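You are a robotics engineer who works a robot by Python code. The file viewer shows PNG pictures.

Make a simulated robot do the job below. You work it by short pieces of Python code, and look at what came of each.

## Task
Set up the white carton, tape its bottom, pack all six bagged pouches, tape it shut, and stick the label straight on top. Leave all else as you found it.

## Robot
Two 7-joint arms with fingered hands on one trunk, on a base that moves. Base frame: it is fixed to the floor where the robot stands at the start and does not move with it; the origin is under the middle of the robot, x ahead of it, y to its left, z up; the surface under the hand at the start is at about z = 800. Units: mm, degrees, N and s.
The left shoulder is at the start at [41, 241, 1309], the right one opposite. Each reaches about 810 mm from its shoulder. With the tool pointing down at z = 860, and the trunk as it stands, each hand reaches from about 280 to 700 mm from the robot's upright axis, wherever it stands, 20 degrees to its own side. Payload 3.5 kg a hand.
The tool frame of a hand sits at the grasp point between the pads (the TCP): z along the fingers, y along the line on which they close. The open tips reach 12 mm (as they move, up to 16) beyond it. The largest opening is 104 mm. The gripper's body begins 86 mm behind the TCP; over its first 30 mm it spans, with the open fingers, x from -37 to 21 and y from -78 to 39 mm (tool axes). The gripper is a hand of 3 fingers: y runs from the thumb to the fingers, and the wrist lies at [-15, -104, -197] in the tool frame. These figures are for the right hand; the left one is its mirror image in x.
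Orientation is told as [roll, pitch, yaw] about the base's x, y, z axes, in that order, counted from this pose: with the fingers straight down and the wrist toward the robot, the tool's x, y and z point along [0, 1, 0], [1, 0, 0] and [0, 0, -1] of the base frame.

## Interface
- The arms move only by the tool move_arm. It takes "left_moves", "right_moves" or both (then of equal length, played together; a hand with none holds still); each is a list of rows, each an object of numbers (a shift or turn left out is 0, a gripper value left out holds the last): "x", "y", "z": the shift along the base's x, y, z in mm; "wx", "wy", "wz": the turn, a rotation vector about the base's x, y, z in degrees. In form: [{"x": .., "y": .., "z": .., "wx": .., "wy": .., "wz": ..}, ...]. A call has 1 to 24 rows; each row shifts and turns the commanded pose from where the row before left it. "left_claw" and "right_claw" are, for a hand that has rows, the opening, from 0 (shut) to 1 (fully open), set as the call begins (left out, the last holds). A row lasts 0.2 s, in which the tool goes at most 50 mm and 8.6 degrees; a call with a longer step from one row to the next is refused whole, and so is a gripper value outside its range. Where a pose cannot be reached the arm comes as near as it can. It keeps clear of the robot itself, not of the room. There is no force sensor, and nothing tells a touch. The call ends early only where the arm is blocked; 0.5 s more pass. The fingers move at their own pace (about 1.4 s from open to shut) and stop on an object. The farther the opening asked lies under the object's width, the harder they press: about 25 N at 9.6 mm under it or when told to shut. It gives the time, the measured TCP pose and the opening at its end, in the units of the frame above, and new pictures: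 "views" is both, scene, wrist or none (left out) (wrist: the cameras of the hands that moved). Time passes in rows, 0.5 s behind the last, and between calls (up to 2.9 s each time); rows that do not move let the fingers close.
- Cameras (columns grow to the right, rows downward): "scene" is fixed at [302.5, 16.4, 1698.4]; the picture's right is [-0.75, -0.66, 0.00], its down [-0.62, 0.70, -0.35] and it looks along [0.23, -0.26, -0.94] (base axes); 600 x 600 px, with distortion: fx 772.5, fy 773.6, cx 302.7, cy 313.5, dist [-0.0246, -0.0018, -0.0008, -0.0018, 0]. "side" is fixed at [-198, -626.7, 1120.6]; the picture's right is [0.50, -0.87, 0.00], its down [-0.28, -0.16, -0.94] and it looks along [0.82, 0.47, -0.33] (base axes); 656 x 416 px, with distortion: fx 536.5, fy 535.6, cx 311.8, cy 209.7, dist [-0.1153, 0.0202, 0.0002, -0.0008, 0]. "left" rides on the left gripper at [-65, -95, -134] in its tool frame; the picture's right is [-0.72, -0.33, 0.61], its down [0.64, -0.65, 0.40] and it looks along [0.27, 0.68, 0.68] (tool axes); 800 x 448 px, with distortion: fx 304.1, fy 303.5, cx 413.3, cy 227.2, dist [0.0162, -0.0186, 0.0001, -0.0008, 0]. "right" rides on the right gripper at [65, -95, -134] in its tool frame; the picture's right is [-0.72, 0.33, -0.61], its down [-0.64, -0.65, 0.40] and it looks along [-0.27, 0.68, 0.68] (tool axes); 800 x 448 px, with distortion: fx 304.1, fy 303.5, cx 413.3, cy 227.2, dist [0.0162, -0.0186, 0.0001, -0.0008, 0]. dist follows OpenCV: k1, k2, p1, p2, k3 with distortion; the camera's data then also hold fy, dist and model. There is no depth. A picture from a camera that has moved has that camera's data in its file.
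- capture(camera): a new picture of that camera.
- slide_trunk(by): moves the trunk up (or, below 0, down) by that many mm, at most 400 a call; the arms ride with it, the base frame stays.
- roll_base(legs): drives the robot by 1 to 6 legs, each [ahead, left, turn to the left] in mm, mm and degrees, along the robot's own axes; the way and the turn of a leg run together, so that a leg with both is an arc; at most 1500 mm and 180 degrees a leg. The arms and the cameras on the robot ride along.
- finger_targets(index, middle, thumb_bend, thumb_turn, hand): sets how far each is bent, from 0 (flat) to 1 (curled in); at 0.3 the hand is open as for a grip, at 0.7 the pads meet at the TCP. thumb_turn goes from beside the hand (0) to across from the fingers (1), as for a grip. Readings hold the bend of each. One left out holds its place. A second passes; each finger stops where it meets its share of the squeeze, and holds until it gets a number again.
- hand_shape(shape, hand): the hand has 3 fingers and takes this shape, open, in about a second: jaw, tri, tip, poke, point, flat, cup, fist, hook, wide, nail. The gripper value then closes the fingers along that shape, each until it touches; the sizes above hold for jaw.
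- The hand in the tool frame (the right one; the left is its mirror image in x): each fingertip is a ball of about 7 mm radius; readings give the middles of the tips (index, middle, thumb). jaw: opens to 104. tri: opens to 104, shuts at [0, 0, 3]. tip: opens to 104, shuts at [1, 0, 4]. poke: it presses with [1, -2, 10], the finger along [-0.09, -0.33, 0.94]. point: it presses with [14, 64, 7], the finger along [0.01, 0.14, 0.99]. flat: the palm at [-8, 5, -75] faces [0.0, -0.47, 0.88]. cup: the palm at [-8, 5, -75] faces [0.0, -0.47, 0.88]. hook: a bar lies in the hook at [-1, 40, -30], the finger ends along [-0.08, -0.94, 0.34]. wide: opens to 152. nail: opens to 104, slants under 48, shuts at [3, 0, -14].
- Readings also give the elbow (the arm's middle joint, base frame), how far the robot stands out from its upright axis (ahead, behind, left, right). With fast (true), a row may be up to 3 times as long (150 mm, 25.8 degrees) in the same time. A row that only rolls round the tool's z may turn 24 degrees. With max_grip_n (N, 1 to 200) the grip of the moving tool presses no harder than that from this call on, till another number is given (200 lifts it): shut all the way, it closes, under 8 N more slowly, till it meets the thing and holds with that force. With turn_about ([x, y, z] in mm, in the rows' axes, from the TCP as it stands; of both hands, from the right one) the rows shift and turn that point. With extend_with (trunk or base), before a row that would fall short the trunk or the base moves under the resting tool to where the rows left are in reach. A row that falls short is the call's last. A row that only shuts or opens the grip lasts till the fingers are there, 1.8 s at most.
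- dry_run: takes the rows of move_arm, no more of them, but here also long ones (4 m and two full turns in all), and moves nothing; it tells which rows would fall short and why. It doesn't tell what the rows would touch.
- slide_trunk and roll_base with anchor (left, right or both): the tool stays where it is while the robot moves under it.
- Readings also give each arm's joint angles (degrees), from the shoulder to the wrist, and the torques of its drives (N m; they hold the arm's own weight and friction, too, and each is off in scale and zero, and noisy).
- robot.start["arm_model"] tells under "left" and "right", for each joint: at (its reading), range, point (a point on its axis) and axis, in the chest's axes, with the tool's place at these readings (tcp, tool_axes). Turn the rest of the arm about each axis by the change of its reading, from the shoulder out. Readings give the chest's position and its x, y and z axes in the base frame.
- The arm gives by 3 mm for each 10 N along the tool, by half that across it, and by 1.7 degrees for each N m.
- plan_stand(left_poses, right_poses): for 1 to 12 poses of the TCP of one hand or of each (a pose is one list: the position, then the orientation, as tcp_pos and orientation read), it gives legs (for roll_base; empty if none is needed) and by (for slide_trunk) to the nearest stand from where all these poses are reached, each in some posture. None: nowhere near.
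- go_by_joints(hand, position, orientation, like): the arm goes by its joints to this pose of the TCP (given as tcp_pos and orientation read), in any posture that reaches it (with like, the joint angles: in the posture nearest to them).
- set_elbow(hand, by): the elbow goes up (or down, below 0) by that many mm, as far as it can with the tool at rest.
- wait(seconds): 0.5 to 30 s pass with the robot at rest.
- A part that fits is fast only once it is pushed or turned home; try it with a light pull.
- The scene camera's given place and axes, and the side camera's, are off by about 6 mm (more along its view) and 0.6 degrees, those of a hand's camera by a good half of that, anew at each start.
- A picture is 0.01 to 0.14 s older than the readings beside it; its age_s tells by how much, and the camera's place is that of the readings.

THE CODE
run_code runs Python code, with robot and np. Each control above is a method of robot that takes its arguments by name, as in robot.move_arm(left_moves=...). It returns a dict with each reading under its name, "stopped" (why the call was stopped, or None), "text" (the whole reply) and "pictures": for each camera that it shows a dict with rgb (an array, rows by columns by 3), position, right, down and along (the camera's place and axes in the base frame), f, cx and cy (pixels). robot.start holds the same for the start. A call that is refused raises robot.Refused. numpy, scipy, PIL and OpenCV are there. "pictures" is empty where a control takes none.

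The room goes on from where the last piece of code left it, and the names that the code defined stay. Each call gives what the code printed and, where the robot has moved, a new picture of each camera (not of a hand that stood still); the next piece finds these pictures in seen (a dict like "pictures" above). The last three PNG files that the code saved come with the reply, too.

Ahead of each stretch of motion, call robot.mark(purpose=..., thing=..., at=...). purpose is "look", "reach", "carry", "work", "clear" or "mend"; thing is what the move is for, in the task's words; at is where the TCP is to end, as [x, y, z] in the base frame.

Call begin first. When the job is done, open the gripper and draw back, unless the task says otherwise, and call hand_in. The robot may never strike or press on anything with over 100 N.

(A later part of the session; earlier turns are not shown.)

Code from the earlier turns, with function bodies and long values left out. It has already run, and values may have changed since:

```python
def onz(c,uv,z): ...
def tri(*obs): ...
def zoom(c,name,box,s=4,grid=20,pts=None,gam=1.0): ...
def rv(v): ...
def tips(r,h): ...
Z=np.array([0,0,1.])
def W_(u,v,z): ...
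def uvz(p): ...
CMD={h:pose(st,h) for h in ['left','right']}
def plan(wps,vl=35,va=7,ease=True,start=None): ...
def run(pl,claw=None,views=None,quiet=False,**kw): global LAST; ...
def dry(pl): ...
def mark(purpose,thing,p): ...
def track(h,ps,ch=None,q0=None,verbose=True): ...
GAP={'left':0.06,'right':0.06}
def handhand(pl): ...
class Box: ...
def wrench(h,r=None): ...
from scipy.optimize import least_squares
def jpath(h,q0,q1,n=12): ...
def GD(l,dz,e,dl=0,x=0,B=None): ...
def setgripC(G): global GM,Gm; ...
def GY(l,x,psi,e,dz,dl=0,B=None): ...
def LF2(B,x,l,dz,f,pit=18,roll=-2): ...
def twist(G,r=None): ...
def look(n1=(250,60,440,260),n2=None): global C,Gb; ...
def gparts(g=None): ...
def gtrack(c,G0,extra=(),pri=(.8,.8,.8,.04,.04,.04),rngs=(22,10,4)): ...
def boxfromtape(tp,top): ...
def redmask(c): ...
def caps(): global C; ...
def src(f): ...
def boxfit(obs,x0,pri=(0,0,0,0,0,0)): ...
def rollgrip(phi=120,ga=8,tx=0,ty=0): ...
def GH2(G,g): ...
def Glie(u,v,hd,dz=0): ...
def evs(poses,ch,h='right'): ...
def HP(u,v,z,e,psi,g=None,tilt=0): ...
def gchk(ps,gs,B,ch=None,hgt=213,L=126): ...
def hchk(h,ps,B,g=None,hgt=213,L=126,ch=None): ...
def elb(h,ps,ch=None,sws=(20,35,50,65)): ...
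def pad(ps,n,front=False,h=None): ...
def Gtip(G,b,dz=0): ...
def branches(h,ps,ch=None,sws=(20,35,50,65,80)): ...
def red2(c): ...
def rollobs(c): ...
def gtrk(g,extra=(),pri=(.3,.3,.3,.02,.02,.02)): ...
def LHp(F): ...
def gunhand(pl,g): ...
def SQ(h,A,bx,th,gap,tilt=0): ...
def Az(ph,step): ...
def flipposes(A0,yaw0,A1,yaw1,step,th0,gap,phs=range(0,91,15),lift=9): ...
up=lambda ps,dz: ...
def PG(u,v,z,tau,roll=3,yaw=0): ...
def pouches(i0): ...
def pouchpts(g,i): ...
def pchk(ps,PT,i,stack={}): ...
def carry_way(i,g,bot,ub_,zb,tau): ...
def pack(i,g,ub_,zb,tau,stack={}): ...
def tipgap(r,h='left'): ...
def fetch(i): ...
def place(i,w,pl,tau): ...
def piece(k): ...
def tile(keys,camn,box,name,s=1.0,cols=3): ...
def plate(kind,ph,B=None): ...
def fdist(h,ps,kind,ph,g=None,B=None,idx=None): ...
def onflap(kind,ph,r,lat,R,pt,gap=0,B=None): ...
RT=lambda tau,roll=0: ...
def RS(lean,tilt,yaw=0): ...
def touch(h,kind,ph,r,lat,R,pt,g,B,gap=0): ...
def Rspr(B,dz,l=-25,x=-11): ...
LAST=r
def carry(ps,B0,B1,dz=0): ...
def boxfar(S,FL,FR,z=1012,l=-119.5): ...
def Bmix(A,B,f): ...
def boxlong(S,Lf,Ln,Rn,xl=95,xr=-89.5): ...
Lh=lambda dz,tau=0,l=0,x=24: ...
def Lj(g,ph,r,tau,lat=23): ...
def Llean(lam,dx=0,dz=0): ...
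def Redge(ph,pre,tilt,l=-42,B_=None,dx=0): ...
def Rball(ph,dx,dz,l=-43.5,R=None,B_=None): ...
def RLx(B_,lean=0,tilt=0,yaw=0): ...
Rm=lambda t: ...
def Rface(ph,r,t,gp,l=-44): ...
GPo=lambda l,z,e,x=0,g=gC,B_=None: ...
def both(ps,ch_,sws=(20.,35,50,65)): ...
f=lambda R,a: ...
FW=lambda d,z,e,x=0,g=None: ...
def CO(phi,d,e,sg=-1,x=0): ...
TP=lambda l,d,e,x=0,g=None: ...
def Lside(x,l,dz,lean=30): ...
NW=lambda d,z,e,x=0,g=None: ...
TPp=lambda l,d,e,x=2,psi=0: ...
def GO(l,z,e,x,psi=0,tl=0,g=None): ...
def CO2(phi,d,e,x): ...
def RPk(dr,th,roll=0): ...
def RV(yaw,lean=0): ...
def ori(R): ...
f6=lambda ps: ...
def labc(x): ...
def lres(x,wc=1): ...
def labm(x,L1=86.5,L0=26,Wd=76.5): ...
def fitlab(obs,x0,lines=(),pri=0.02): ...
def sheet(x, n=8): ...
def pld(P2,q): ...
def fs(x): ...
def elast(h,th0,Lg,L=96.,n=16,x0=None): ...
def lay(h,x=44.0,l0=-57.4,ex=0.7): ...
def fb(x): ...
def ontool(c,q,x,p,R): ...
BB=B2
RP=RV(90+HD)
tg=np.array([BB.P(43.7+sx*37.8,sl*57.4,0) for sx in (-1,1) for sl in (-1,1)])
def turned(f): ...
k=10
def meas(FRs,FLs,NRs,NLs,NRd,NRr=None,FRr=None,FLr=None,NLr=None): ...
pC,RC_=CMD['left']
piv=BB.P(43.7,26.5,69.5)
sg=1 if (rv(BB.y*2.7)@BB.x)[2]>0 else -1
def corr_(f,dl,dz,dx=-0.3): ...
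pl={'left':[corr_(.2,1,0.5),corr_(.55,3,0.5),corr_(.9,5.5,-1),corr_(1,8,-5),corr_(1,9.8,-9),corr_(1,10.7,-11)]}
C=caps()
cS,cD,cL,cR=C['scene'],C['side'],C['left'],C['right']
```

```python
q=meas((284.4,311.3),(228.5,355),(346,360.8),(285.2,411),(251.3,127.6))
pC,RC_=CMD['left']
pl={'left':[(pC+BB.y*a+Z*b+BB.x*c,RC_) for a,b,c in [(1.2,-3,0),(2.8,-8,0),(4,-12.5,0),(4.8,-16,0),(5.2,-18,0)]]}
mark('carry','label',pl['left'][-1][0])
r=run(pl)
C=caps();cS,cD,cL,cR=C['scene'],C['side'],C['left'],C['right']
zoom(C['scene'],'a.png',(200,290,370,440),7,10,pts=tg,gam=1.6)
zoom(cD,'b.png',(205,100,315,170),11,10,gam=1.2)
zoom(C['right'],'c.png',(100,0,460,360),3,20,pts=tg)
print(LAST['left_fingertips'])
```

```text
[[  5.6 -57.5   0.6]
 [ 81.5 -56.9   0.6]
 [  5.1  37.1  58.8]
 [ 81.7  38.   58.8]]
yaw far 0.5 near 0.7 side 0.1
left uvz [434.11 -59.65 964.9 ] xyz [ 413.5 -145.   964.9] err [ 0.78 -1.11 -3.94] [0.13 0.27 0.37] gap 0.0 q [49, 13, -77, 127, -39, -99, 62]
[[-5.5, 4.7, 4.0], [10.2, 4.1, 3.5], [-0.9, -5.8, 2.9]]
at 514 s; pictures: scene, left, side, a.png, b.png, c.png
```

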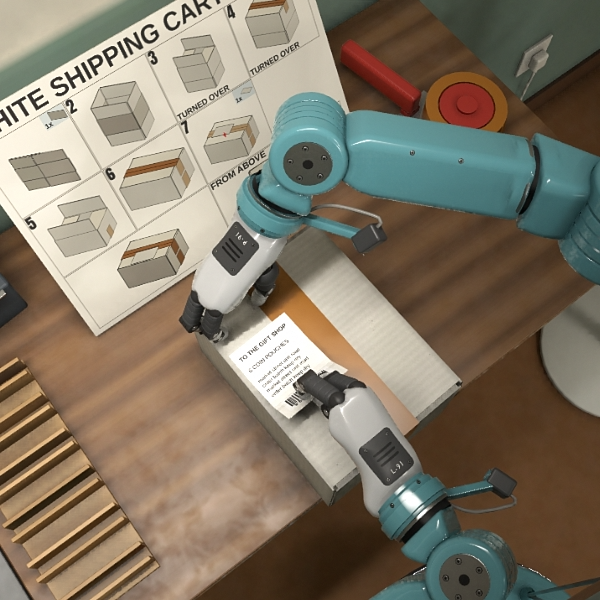

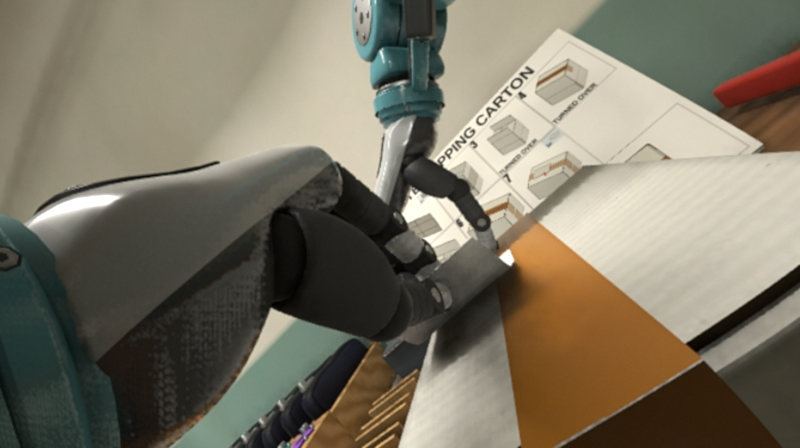

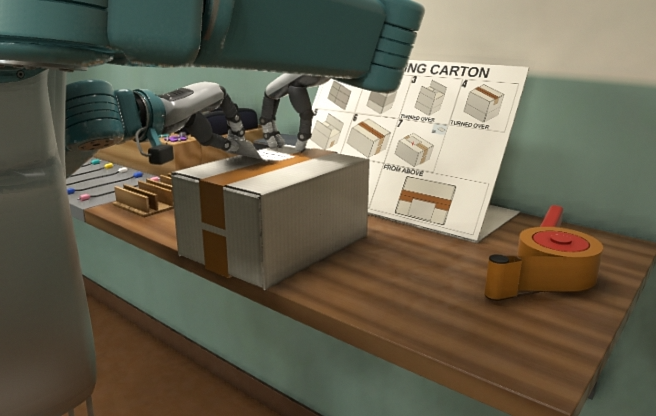

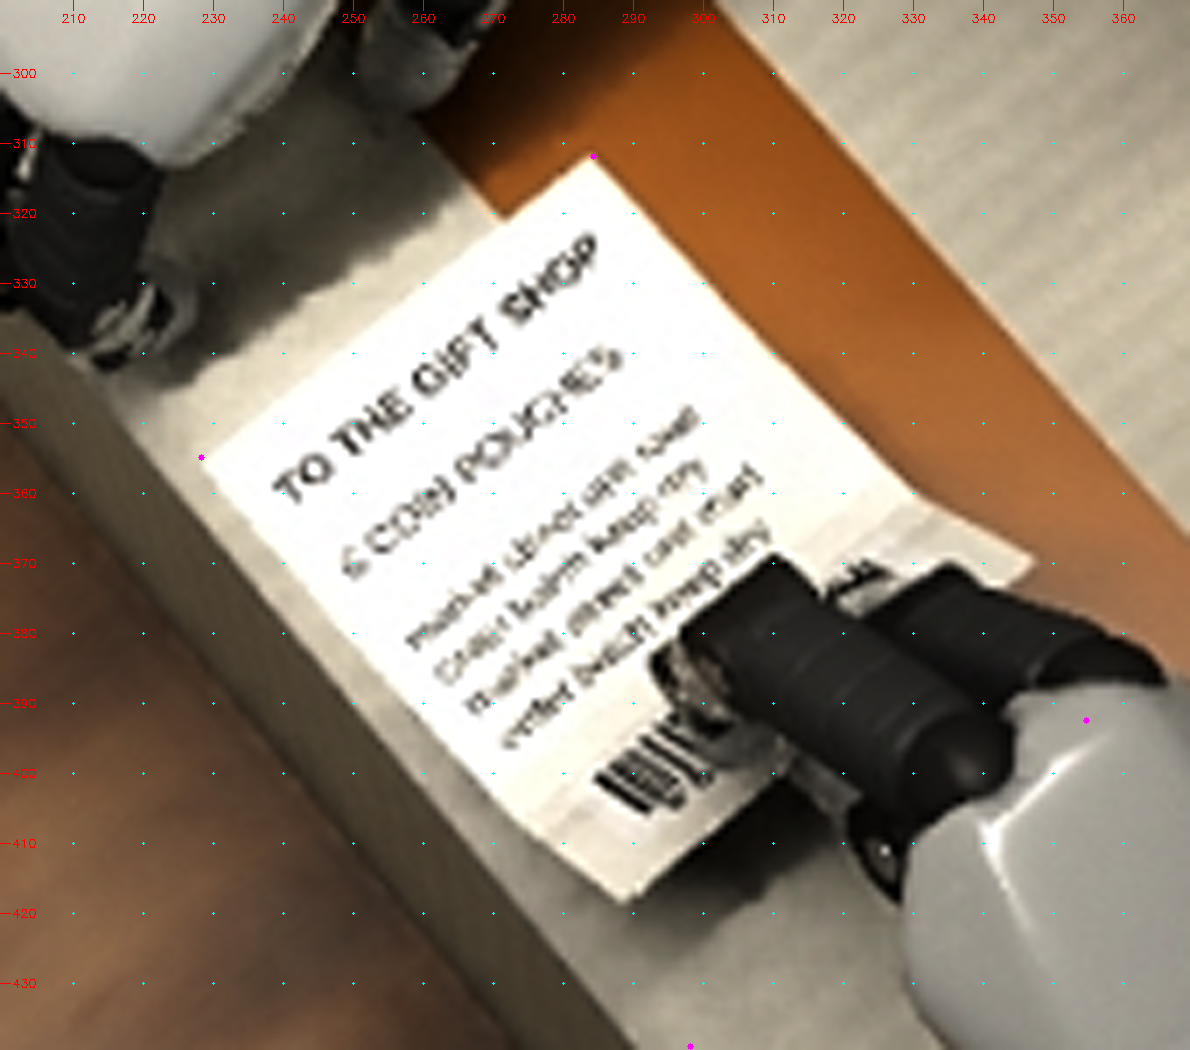

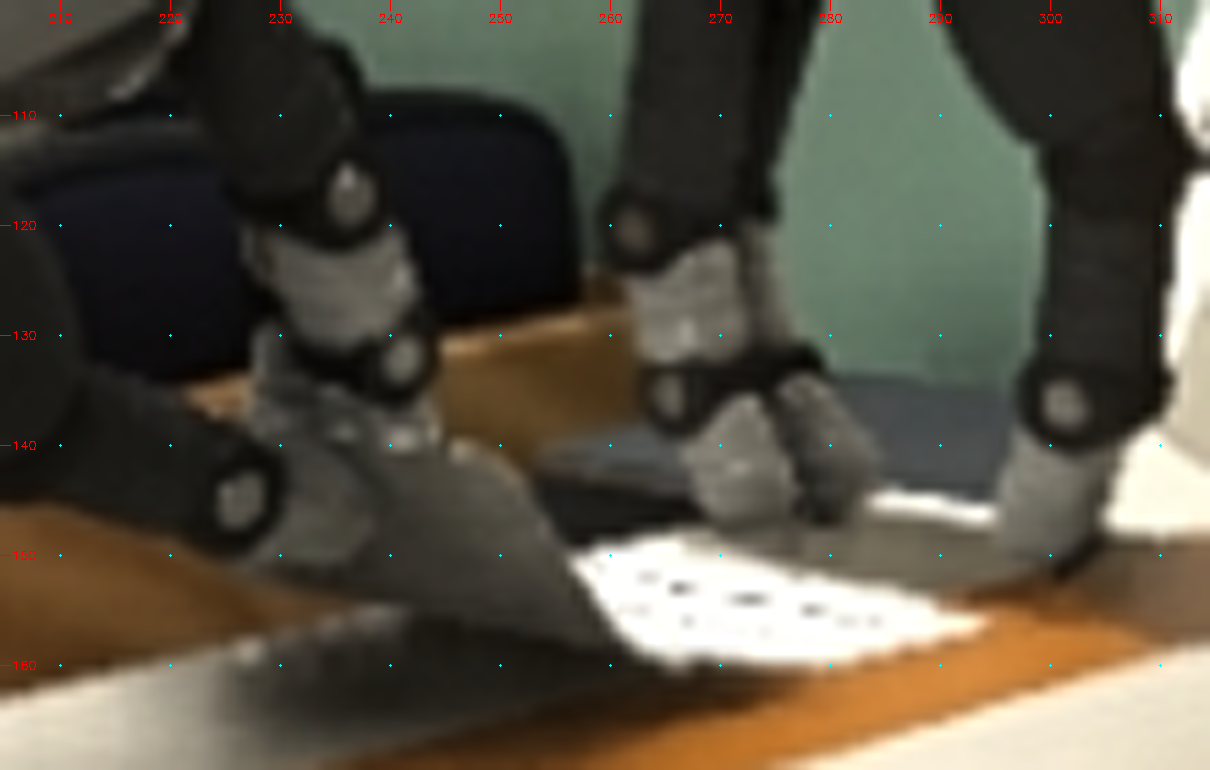

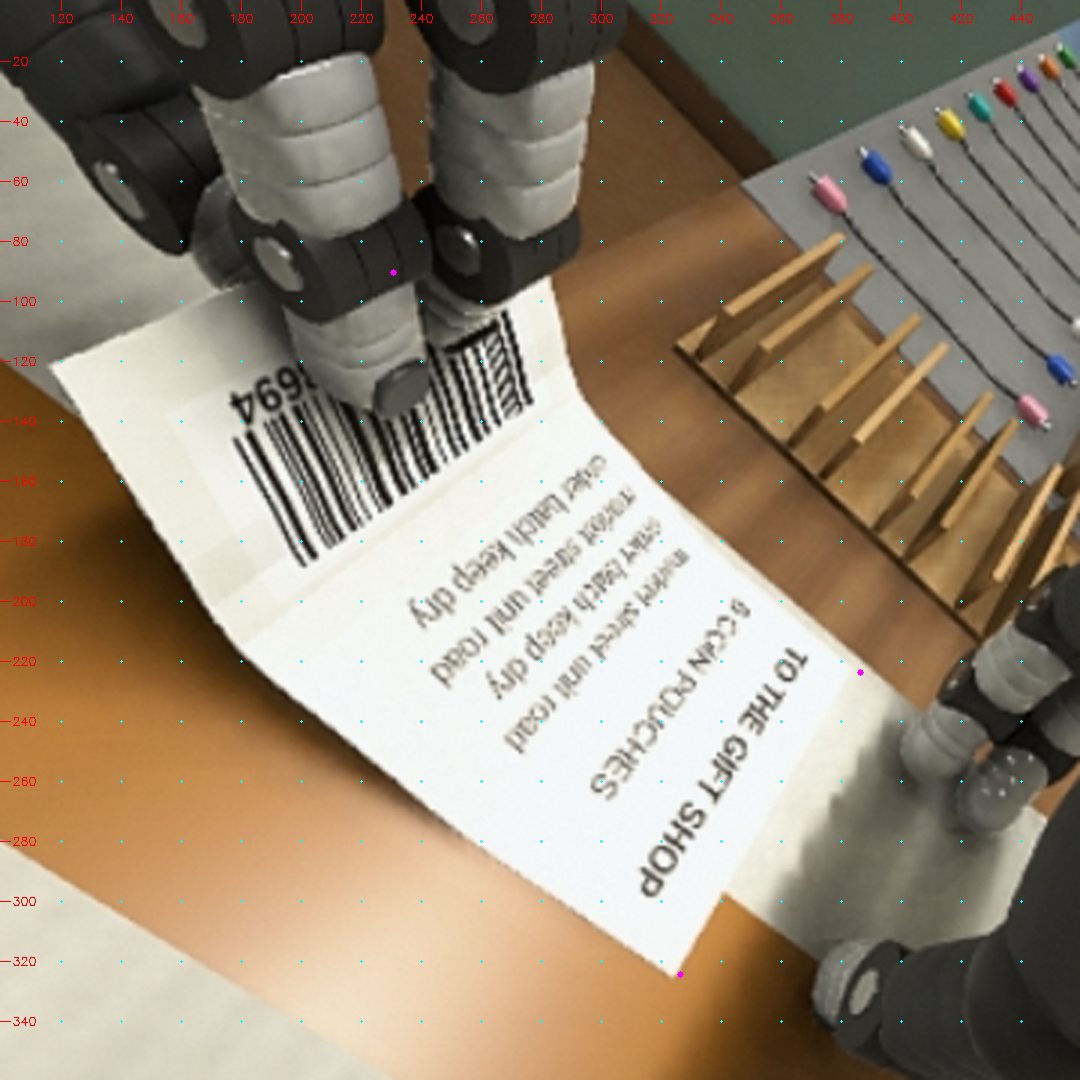

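```python
q=meas((284,311.3),(228.2,355.2),(347.5,369.8),(288.5,418.8),(250.3,141.8),(115.5,121.5))
print(BB.loc(np.array([onz(cS,q_,930.6) for q_ in [(300,329),(310,340)]])).round(1))
print('R',BB.loc(np.array([onz(cR,q_,930.6) for q_ in [(324.5,324.5),(341,297),(384,224),(270,287.5),(255,277)]])).round(1), 'tape edge',BB.loc(np.array([onz(cR,q_,930.6) for q_ in [(100,119),(370,317)]])).round(1))
pR,RR=CMD['right']
plr=plan({'right':[(BB.P(43.5,-82,19),RP),(BB.P(43.5,-62,25),RP),(BB.P(43.5,-43,19),RP)]},vl=16,va=3,ease=False)['right']+[(BB.P(43.5,-41.5,z),RP) for z in (13,9.5,7.5)]
pl={'right':plr}
handhand({'right':plr,'left':[CMD['left']]*len(plr)});track('right',plr)
```

```text
[[  5.9 -57.8   0.6]
 [ 81.9 -56.9   0.6]
 [  4.4  41.8  39.5]
 [ 81.4  42.4  39.5]]
yaw far 0.7 near 0.4 side 0.6
[[  5.5 -31.5   0.6]
 [  5.2 -15.4   0.6]]
R [[  5.  -56.5   0.6]
 [ 21.3 -56.5   0.6]
 [ 79.5 -56.1   0.6]
 [  4.9 -26.    0.6]
 [  4.9 -18.2   0.6]] tape edge [[ 21.5  69.    0.6]
 [ 21.8 -75.8   0.6]]
hand-hand [82, 79, 66, 55, 52, 51, 51]
right [(75, 34, 2), (75, 36, 5), (75, 38, 5), (75, 40, 4), (75, 40, 0), (75, 40, 0), (75, 40, 0)] [ 87.  18. -73.  73.  97. -69. -38.]
at 514 s; pictures: none, as the robot has not moved
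```

```python
mark('work','label',plr[-1][0])
r=run(pl,claw={'right':0.25})
C=caps();cS,cD,cL,cR=C['scene'],C['side'],C['left'],C['right']
zoom(C['scene'],'a.png',(200,290,370,440),7,10,pts=tg,gam=1.6)
zoom(C['right'],'c.png',(140,40,500,400),3,20,pts=tg)
print(wrench('right'),BB.loc(tips(LAST,'right')).round(1))
pC,RC_=CMD['left'];print(BB.loc(pC[None]).round(1),uvz(pC).round(1))
wl=[CMD['left']]*3+[(pC+BB.y*7+Z*2,RC_),(pC+BB.y*16+Z*6,RC_)]
for end,Re in [(W_(520,110,1030),RPk(-5,55)),(W_(500,130,1030),RPk(0,65)),(W_(540,150,1030),RPk(0,55))]:
    w2=plan({'left':[(pC+BB.y*20+Z*28+BB.x*20,rv(BB.x*5)@RC_),(W_(455,25,1015),RPk(0,54)),(end,Re)]},vl=32,start={'left':wl[-1]})['left']
    track('left',wl[2:]+w2);hchk('left',wl[2:]+w2,BB,0.35,hgt=129,L=122)
    handhand({'left':wl[2:]+w2,'right':[CMD['right']]*(3+len(w2))})
```

```text
right uvz [512.33 -50.88 941.1 ] xyz [ 491.9 -152.   941.1] err [-0.47  1.59  3.6 ] [ 0.4  -0.06  0.11] gap 38.2 q [90, 18, -77, 73, 100, -66, -38]
(array([-3.1, 10.7, 12. ]), array([ 0.23, -0.04,  0.06])) [[ 70.2 -35.6   7.1]
 [ 70.5 -51.8   7.6]
 [ 19.  -41.2   7.6]]
[[41.  38.7 38.8]] [433.1 -58.7 968.8]
left [(55, 15, 1), (55, 13, 1), (55, 11, 1), (55, 8, 4), (55, 5, 8), (55, 3, 9), (55, 5, 9), (55, 6, 6), (55, 8, 7), (55, 12, 7), (55, 14, 3)] [ 53.  41. -40. 129.  14. -74.  49.]
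left box [8, 10, 14, 28, 44, 52, 66, 84, 104, 125, 135] body 5 table 137 board 232
hand-hand [51, 57, 63, 63, 62, 44, 35, 46, 67, 90, 102]
left [(55, 15, 1), (55, 13, 1), (55, 11, 1), (55, 8, 4), (55, 5, 7), (55, 4, 7), (55, 4, 8), (55, 5, 8), (55, 7, 8), (55, 9, 7), (55, 12, 7), (55, 14, 3)] [ 59.  41. -39. 130.  24. -88.  49.]
left box [8, 10, 14, 27, 42, 50, 60, 76, 96, 118, 141, 153] body 5 table 137 board 248
hand-hand [51, 57, 63, 63, 62, 48, 34, 41, 60, 83, 109, 122]
left [(55, 15, 1), (55, 13, 1), (55, 11, 1), (55, 8, 4), (55, 5, 7), (55, 3, 8), (55, 4, 9), (55, 5, 5), (55, 7, 4), (55, 10, 5), (55, 13, 5), (55, 17, 5), (55, 19, 2)] [ 53.  43. -38. 125.  14. -72.  49.]
left box [8, 10, 14, 27, 43, 51, 62, 78, 96, 115, 136, 152, 159] body 5 table 137 board 221
hand-hand [51, 57, 63, 63, 62, 47, 35, 42, 60, 83, 106, 131, 139]
at 516 s; pictures: scene, right, side, a.png, c.png
```

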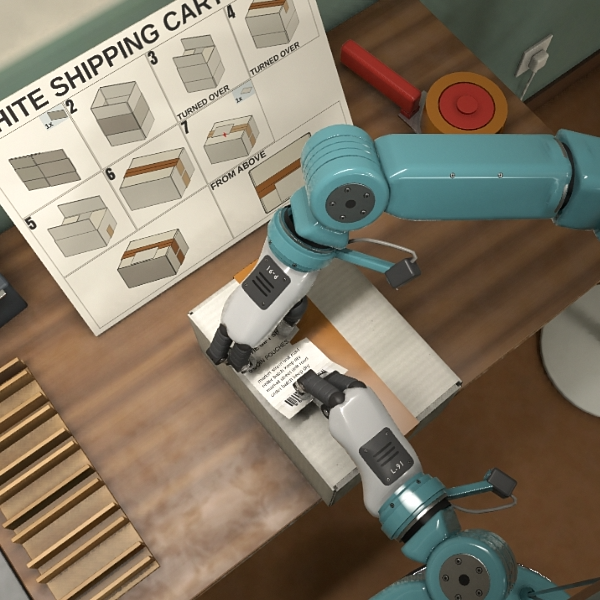

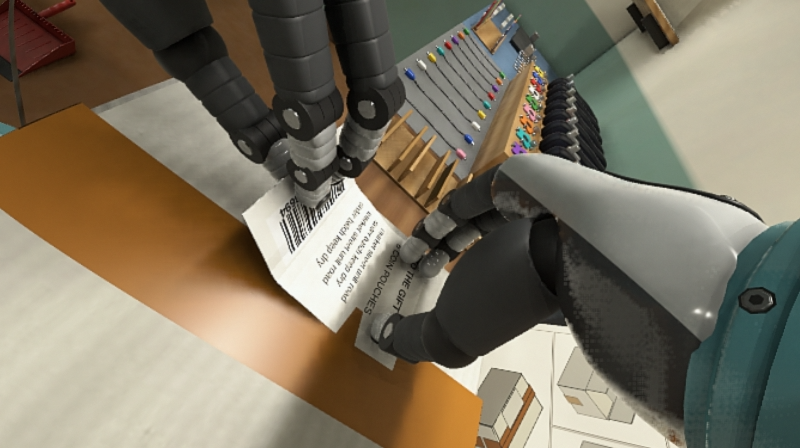

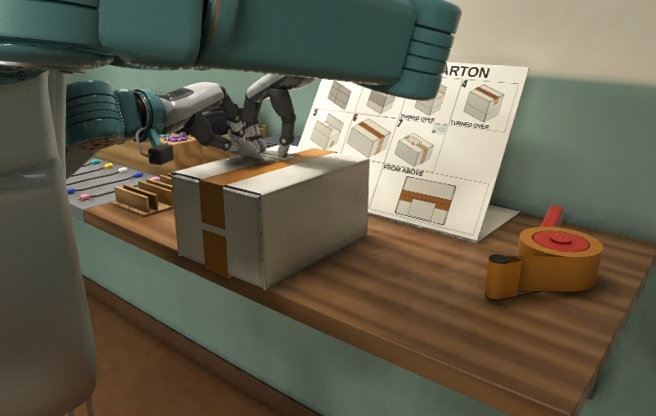

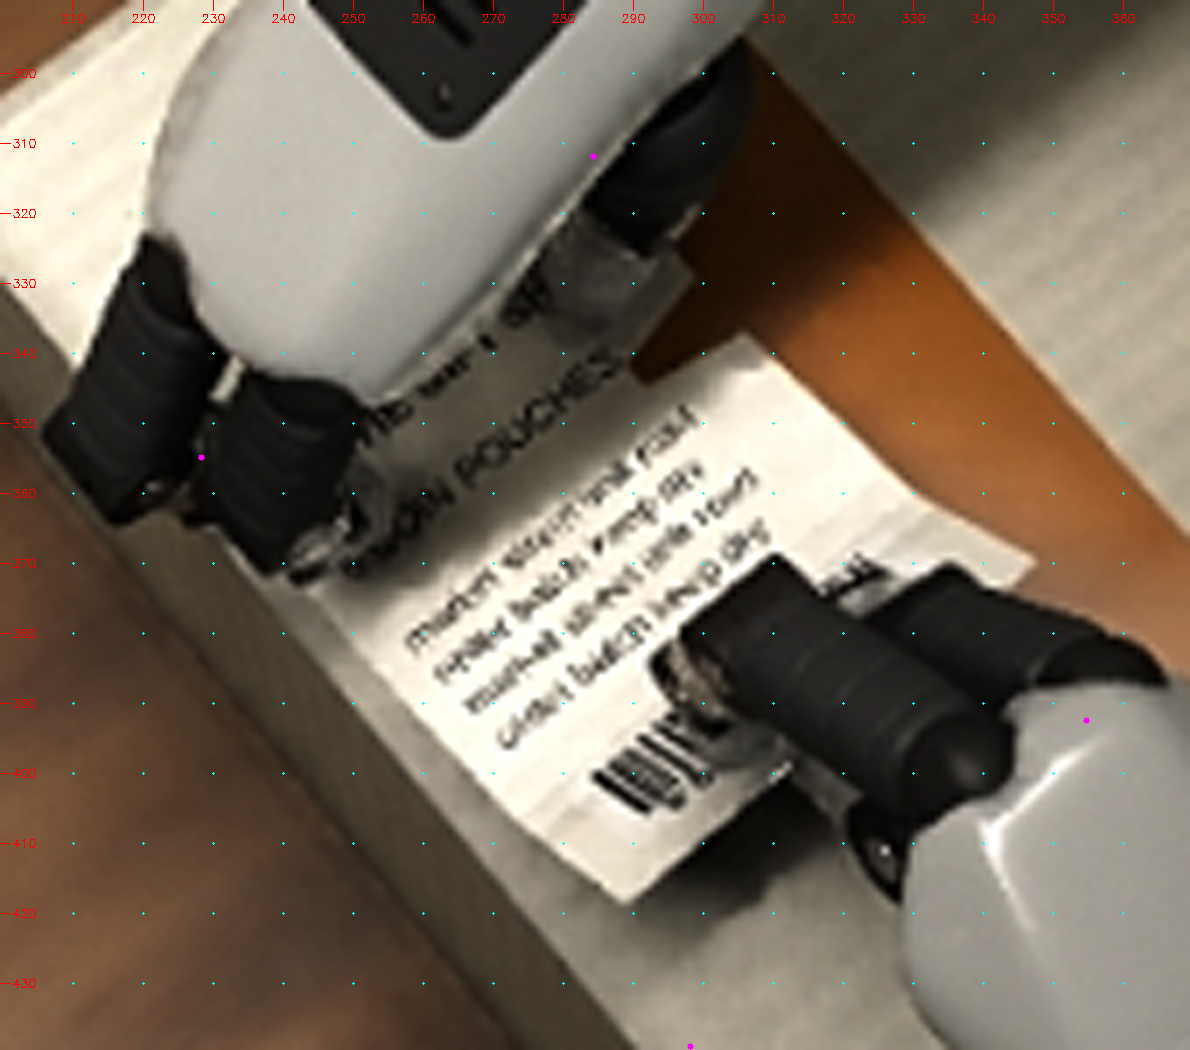

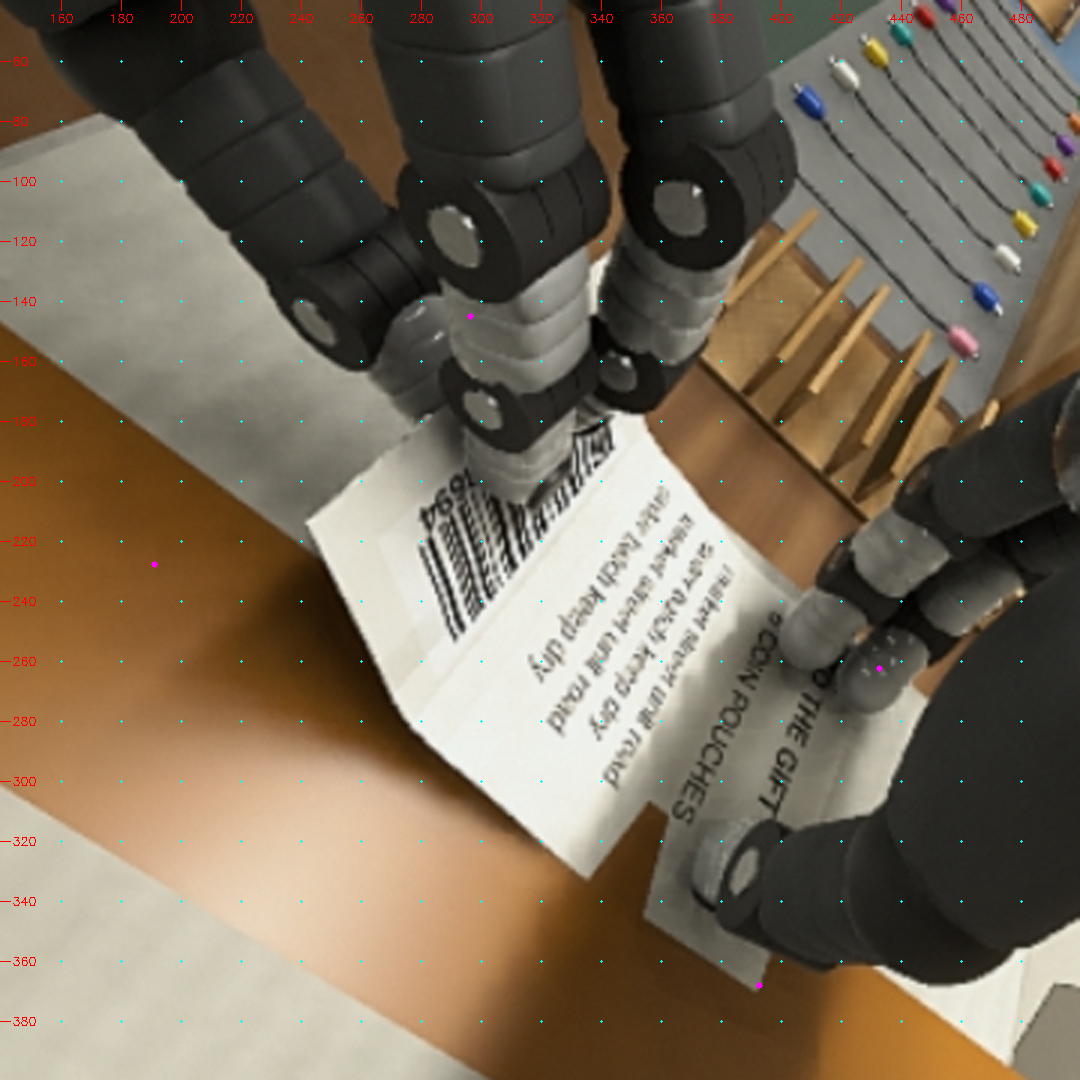

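```python
pl={'left':wl}
mark('clear','label',wl[-1][0])
r=run(pl,claw={'left':0.34})
GAP['left']=0.34
C=caps();cS,cD,cL,cR=C['scene'],C['side'],C['left'],C['right']
zoom(C['scene'],'a.png',(200,290,380,460),7,10,pts=tg,gam=1.6)
zoom(cD,'b.png',(185,100,315,180),9,10,gam=1.2)
zoom(C['right'],'c.png',(140,40,500,400),3,20,pts=tg)
print(LAST['left_fingertips'],BB.loc(tips(LAST,'left')).round(1))
```

```text
left uvz [418.51 -58.74 970.8 ] xyz [ 398.4 -141.   970.8] err [ 1.49  0.47 -4.04] [0.13 0.27 0.37] gap 35.8 q [49, 12, -79, 130, -41, -102, 60]
[[-6.3, 25.1, 4.3], [11.8, 24.8, 4.6], [-0.4, -25.1, 3.4]] [[34.7 32.7 55.4]
 [52.8 32.7 56. ]
 [42.4 68.4 20.5]]
at 519 s; pictures: scene, left, side, a.png, b.png, c.png
```

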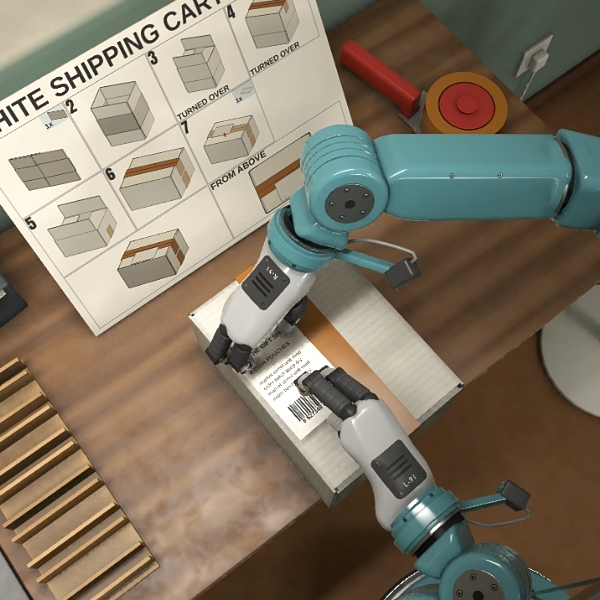

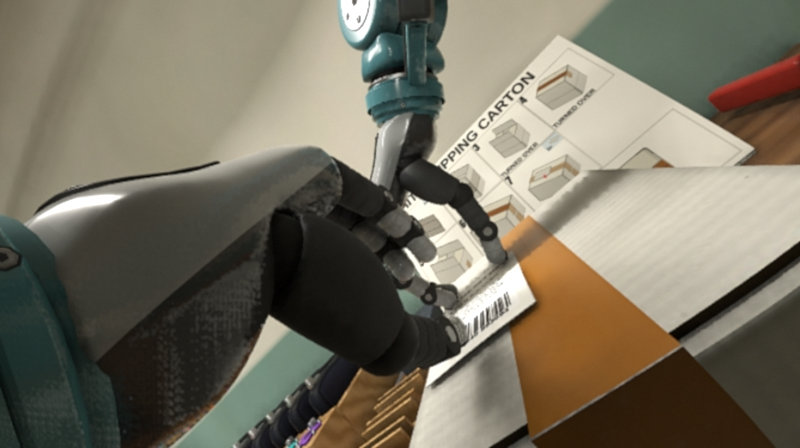

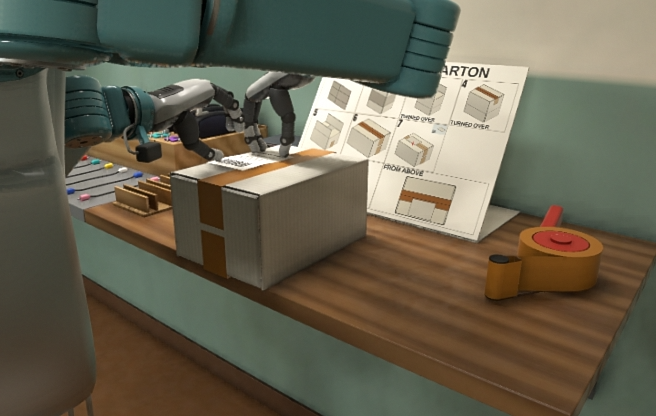

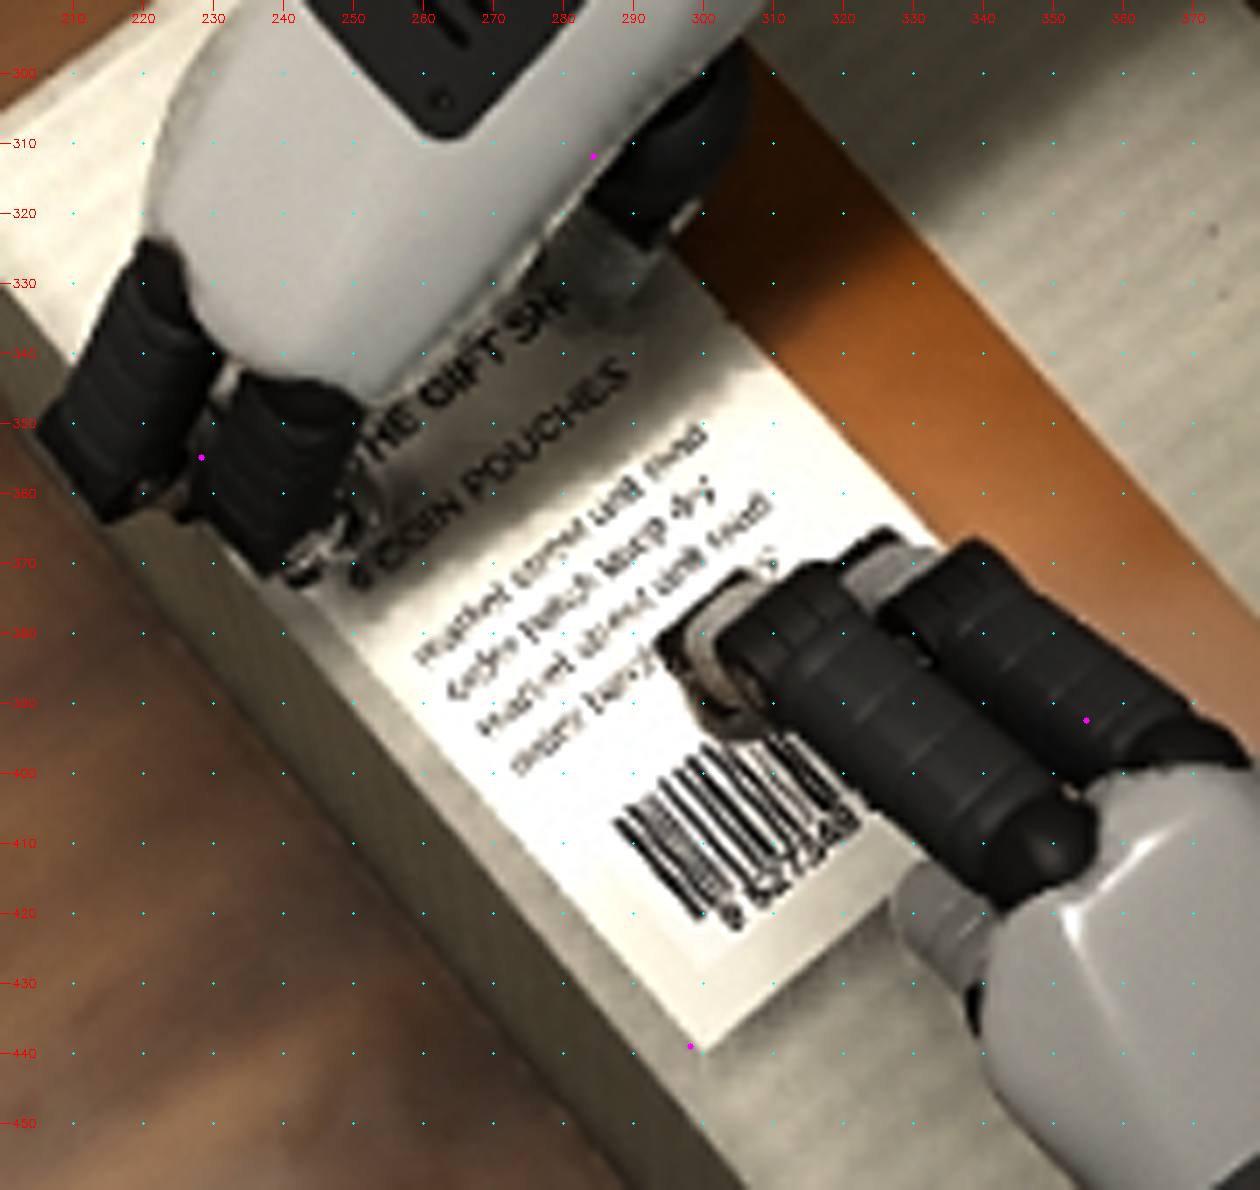

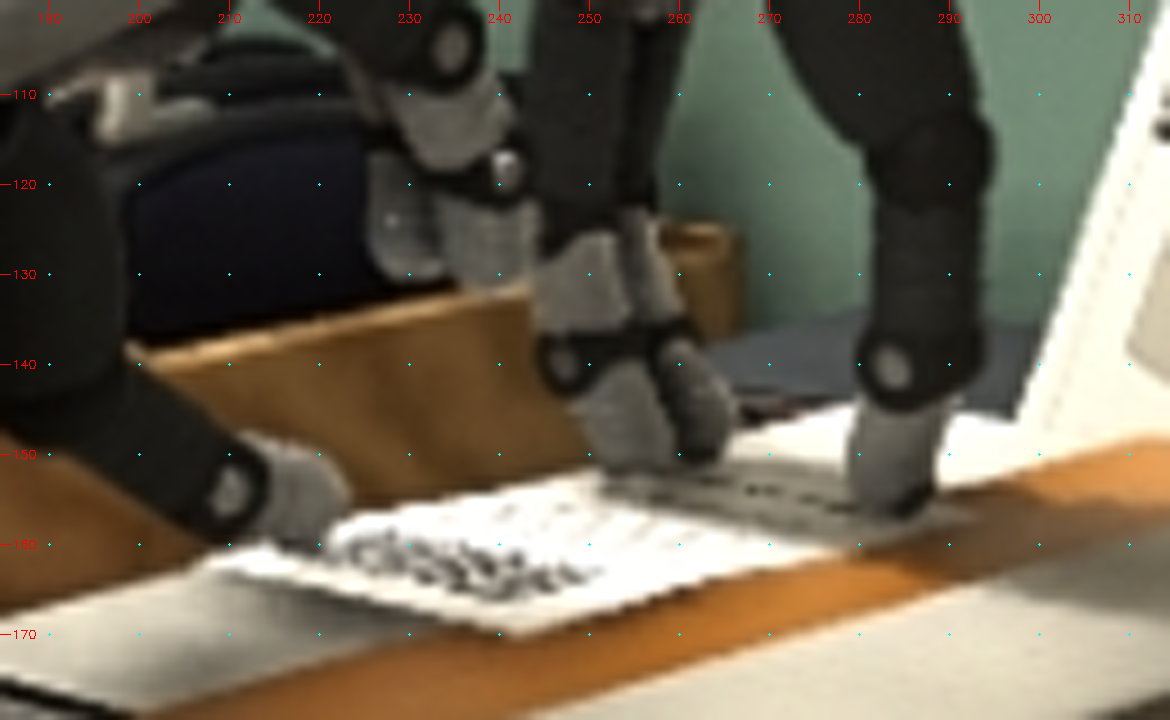

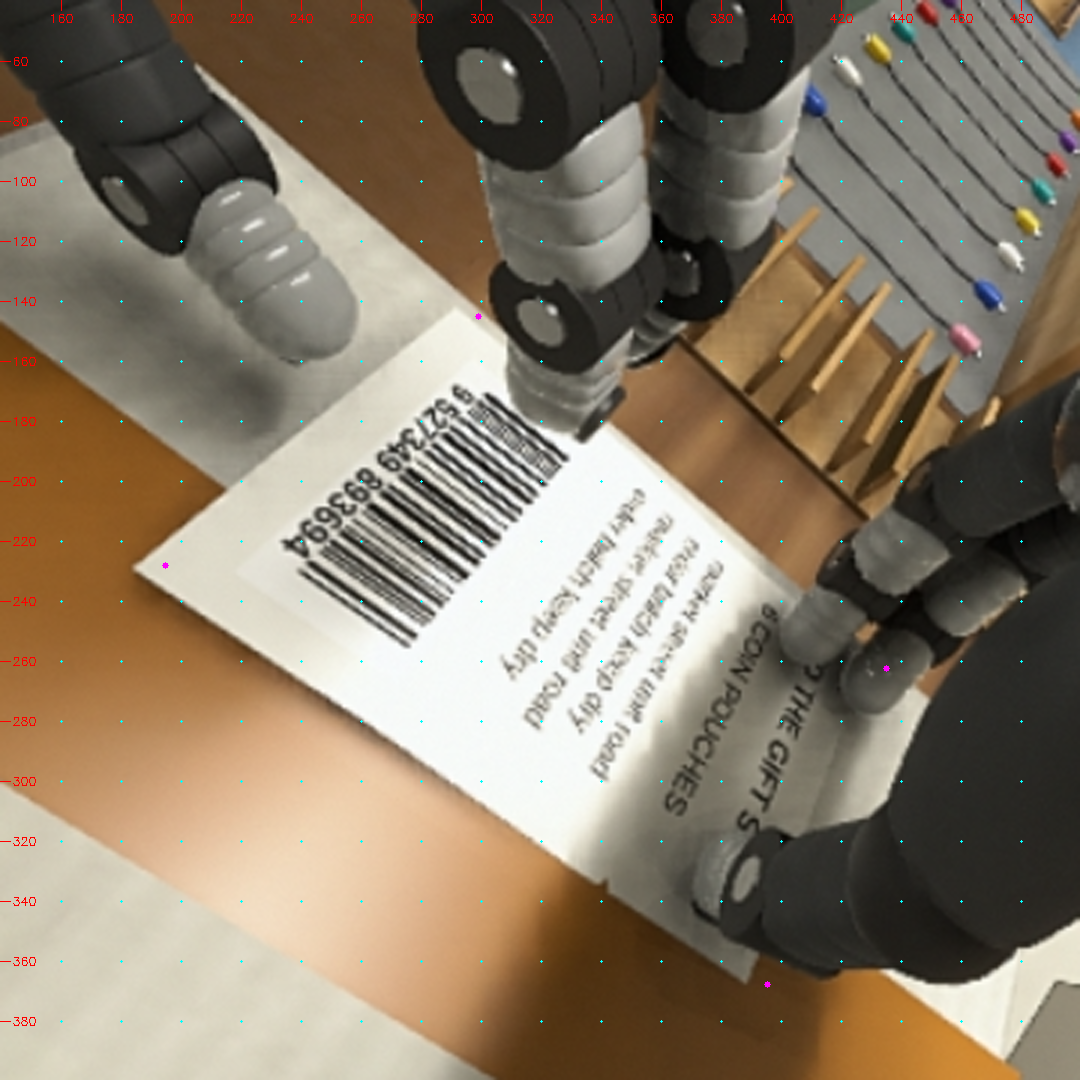

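```python
a_=[onz(cS,q_,930) for q_ in [(188.3,315.7),(335.7,492.8),(463.5,384.3)]]
zoom(cS,'a.png',(170,280,480,520),4,20,pts=np.array(a_))
s_=least_squares(fb,[475,-98,81]);print(s_.x.round(2),s_.fun.round(1));B3=Box(*s_.x,930)
pC,RC_=CMD['left']
w2=plan({'left':[(pC+BB.y*5+Z*20+BB.x*28,rv(BB.x*6)@RC_),(W_(438,40,1005),RPk(-2,57)),(W_(500,150,1030),RPk(-4,62))]},vl=34)['left']
def dab(l0,l1,x=43.5,zp=6.5): return [(B3.P(x,l0,14.5),RP),(B3.P(x,(l0+l1)/2,19),RP),(B3.P(x,l1,15),RP),(B3.P(x,l1,zp),RP),(B3.P(x,l1,zp),RP)]
wr=[CMD['right']]*2+dab(-43,-17)+dab(-17,3)+dab(3,24)+dab(24,45)
pl={'right':wr,'left':w2+[w2[-1]]*(len(wr)-len(w2))}
print(len(wr),len(w2))
track('left',w2);hchk('left',w2,B3,0.34,hgt=129,L=122);track('right',wr[::3]);handhand(pl);dry(pl)
```

```text
[471.77 -97.79  81.3 ] [ 0.2 -0.  -0.5 -0.2  0.3  0.3]
22 9
left [(55, 9, 5), (55, 4, 8), (55, 1, 9), (55, 1, 11), (55, 1, 8), (55, 3, 7), (55, 6, 6), (55, 11, 6), (55, 13, 3)] [ 53.  47. -33. 130.  27. -77.  45.]
left box [26, 39, 46, 64, 86, 110, 134, 159, 171] body 6 table 155 board 253
right [(80, 41, 0), (80, 43, 4), (80, 44, 4), (80, 46, 6), (80, 46, 0), (80, 48, 5), (80, 47, 3), (80, 44, 2)] [ 86.  27. -77. 100.  91. -63. -19.]
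hand-hand [52, 52, 43, 34, 52, 79, 105, 129, 141, 142, 144, 144, 142, 136, 132, 135, 135, 132, 125, 122, 126, 126]
every row is in reach
left fingertips at the last pose, as now bent (base frame): [[543.0, 35.0, 1033.0], [548.0, 51.0, 1033.0], [501.0, 53.0, 1011.0]]
right fingertips at the last pose, as now bent (base frame): [[402.0, -113.0, 932.0], [420.0, -116.0, 932.0], [402.0, -168.0, 933.0]]
at 519 s; pictures: scene, side, a.png
```

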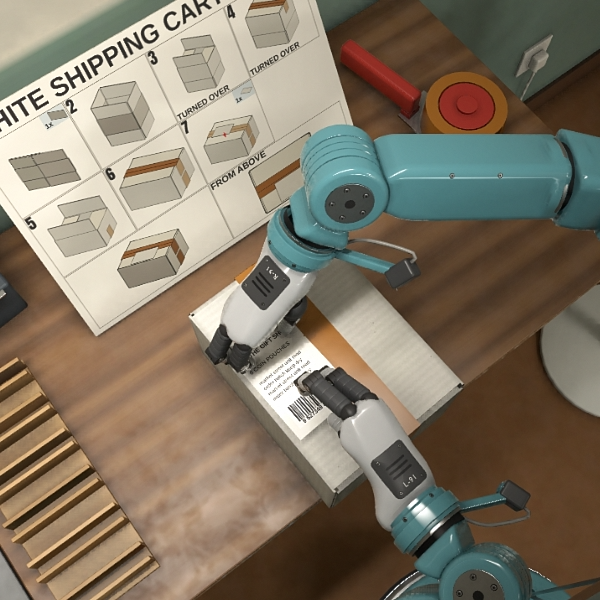

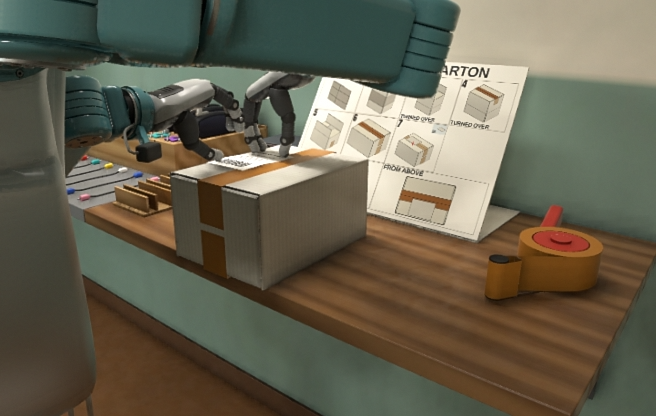

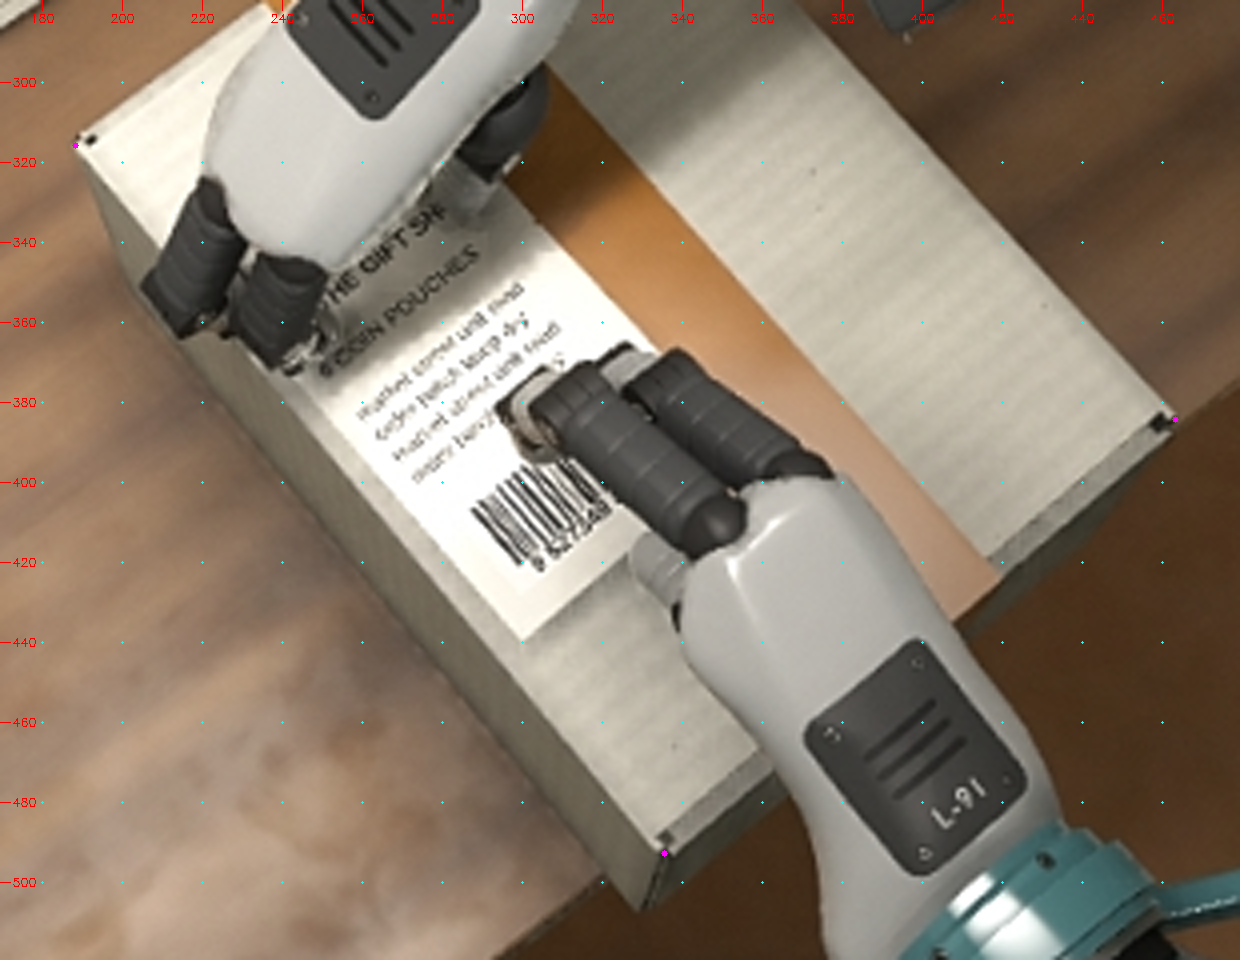

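```python
cands={}
for nm,wp in {
 'a':[(pC+BB.y*-2+Z*10+BB.x*35,rv(BB.x*6)@RC_),(W_(455,35,985),RPk(-2,56)),(W_(520,150,1005),RPk(-4,60))],
 'b':[(pC+BB.y*-6+Z*9+BB.x*35,rv(BB.x*8)@RC_),(W_(465,40,982),RPk(0,58)),(W_(530,150,1000),RPk(0,62))],
 'c':[(pC+BB.y*-6+Z*9+BB.x*35,rv(BB.x*4)@RC_),(W_(470,45,980),RPk(0,50)),(W_(540,150,1000),RPk(0,52))]}.items():
    w2=plan({'left':wp},vl=34)['left'];cands[nm]=w2
    print(nm);track('left',w2);hchk('left',w2,B3,0.34,hgt=129,L=122);handhand({'left':w2,'right':[CMD['right']]*len(w2)})
```

```text
a
left [(55, 10, 4), (55, 5, 9), (55, 4, 9), (55, 5, 10), (55, 7, 6), (55, 9, 6), (55, 12, 6), (55, 15, 6), (55, 17, 3)] [ 49.  46. -35. 126.  21. -70.  45.]
left box [21, 27, 33, 49, 70, 95, 120, 144, 155] body 10 table 150 board 224
hand-hand [50, 43, 30, 29, 45, 70, 95, 122, 136]
b
left [(55, 10, 5), (55, 6, 10), (55, 6, 8), (55, 7, 8), (55, 9, 6), (55, 11, 5), (55, 14, 5), (55, 18, 5), (55, 20, 2)] [ 52.  43. -38. 124.  19. -75.  47.]
left box [20, 26, 30, 46, 67, 91, 116, 138, 149] body 12 table 149 board 213
hand-hand [49, 39, 25, 24, 43, 68, 94, 122, 135]
c
left [(55, 10, 3), (55, 6, 6), (55, 6, 6), (55, 7, 7), (55, 9, 6), (55, 11, 5), (55, 14, 5), (55, 17, 5), (55, 19, 2)] [ 46.  43. -38. 125.   5. -65.  52.]
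left box [20, 25, 29, 45, 67, 79, 95, 116, 128] body 11 table 149 board 208
hand-hand [48, 38, 25, 26, 45, 70, 96, 122, 126]
at 519 s; pictures: none, as the robot has not moved
```

```python
w2=cands['a']
wr=[CMD['right']]*4+dab(-43,-17)+dab(-17,3)+dab(3,24)+dab(24,45)
pl={'right':wr,'left':w2+[w2[-1]]*(len(wr)-len(w2))}
handhand(pl)
mark('work','label',wr[-1][0])
r=run(pl)
BB=B3
C=caps();cS,cD,cL,cR=C['scene'],C['side'],C['left'],C['right']
tg=np.array([BB.P(43.7+sx*37.8,sl*57.4,0) for sx in (-1,1) for sl in (-1,1)])
zoom(C['scene'],'a.png',(170,220,480,520),4,20,pts=tg,gam=1.6)
zoom(cD,'b.png',(165,100,385,200),6,10,gam=1.2)
print(wrench('right'),BB.loc(tips(LAST,'right')).round(1))
```

```text
hand-hand [50, 43, 30, 29, 43, 66, 97, 125, 136, 133, 126, 122, 125, 125, 122, 115, 111, 115, 115, 112, 106, 104, 106, 106]
right uvz [425.09 -56.48 942.6 ] xyz [ 405.3 -140.1  942.6] err [ 0.39 -0.03  6.1 ] [ 0.2  -0.03  0.11] gap 39.0 q [90, 28, -81, 100, 94, -61, -19]
left uvz [521.8  151.37 999.3 ] xyz [541.5  44.3 999.3] err [ 2.03  0.98 -5.7 ] [0.38 0.41 0.05] gap 36.0 q [51, 47, -38, 126, 21, -69, 47]
(array([ 2.6, -0.1, 20.3]), array([ 0.12, -0.02,  0.06])) [[70.  50.3  8. ]
 [68.8 33.8  8.8]
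 [16.4 44.9  9.1]]
at 524 s; pictures: scene, right, left, side, a.png, b.png
```

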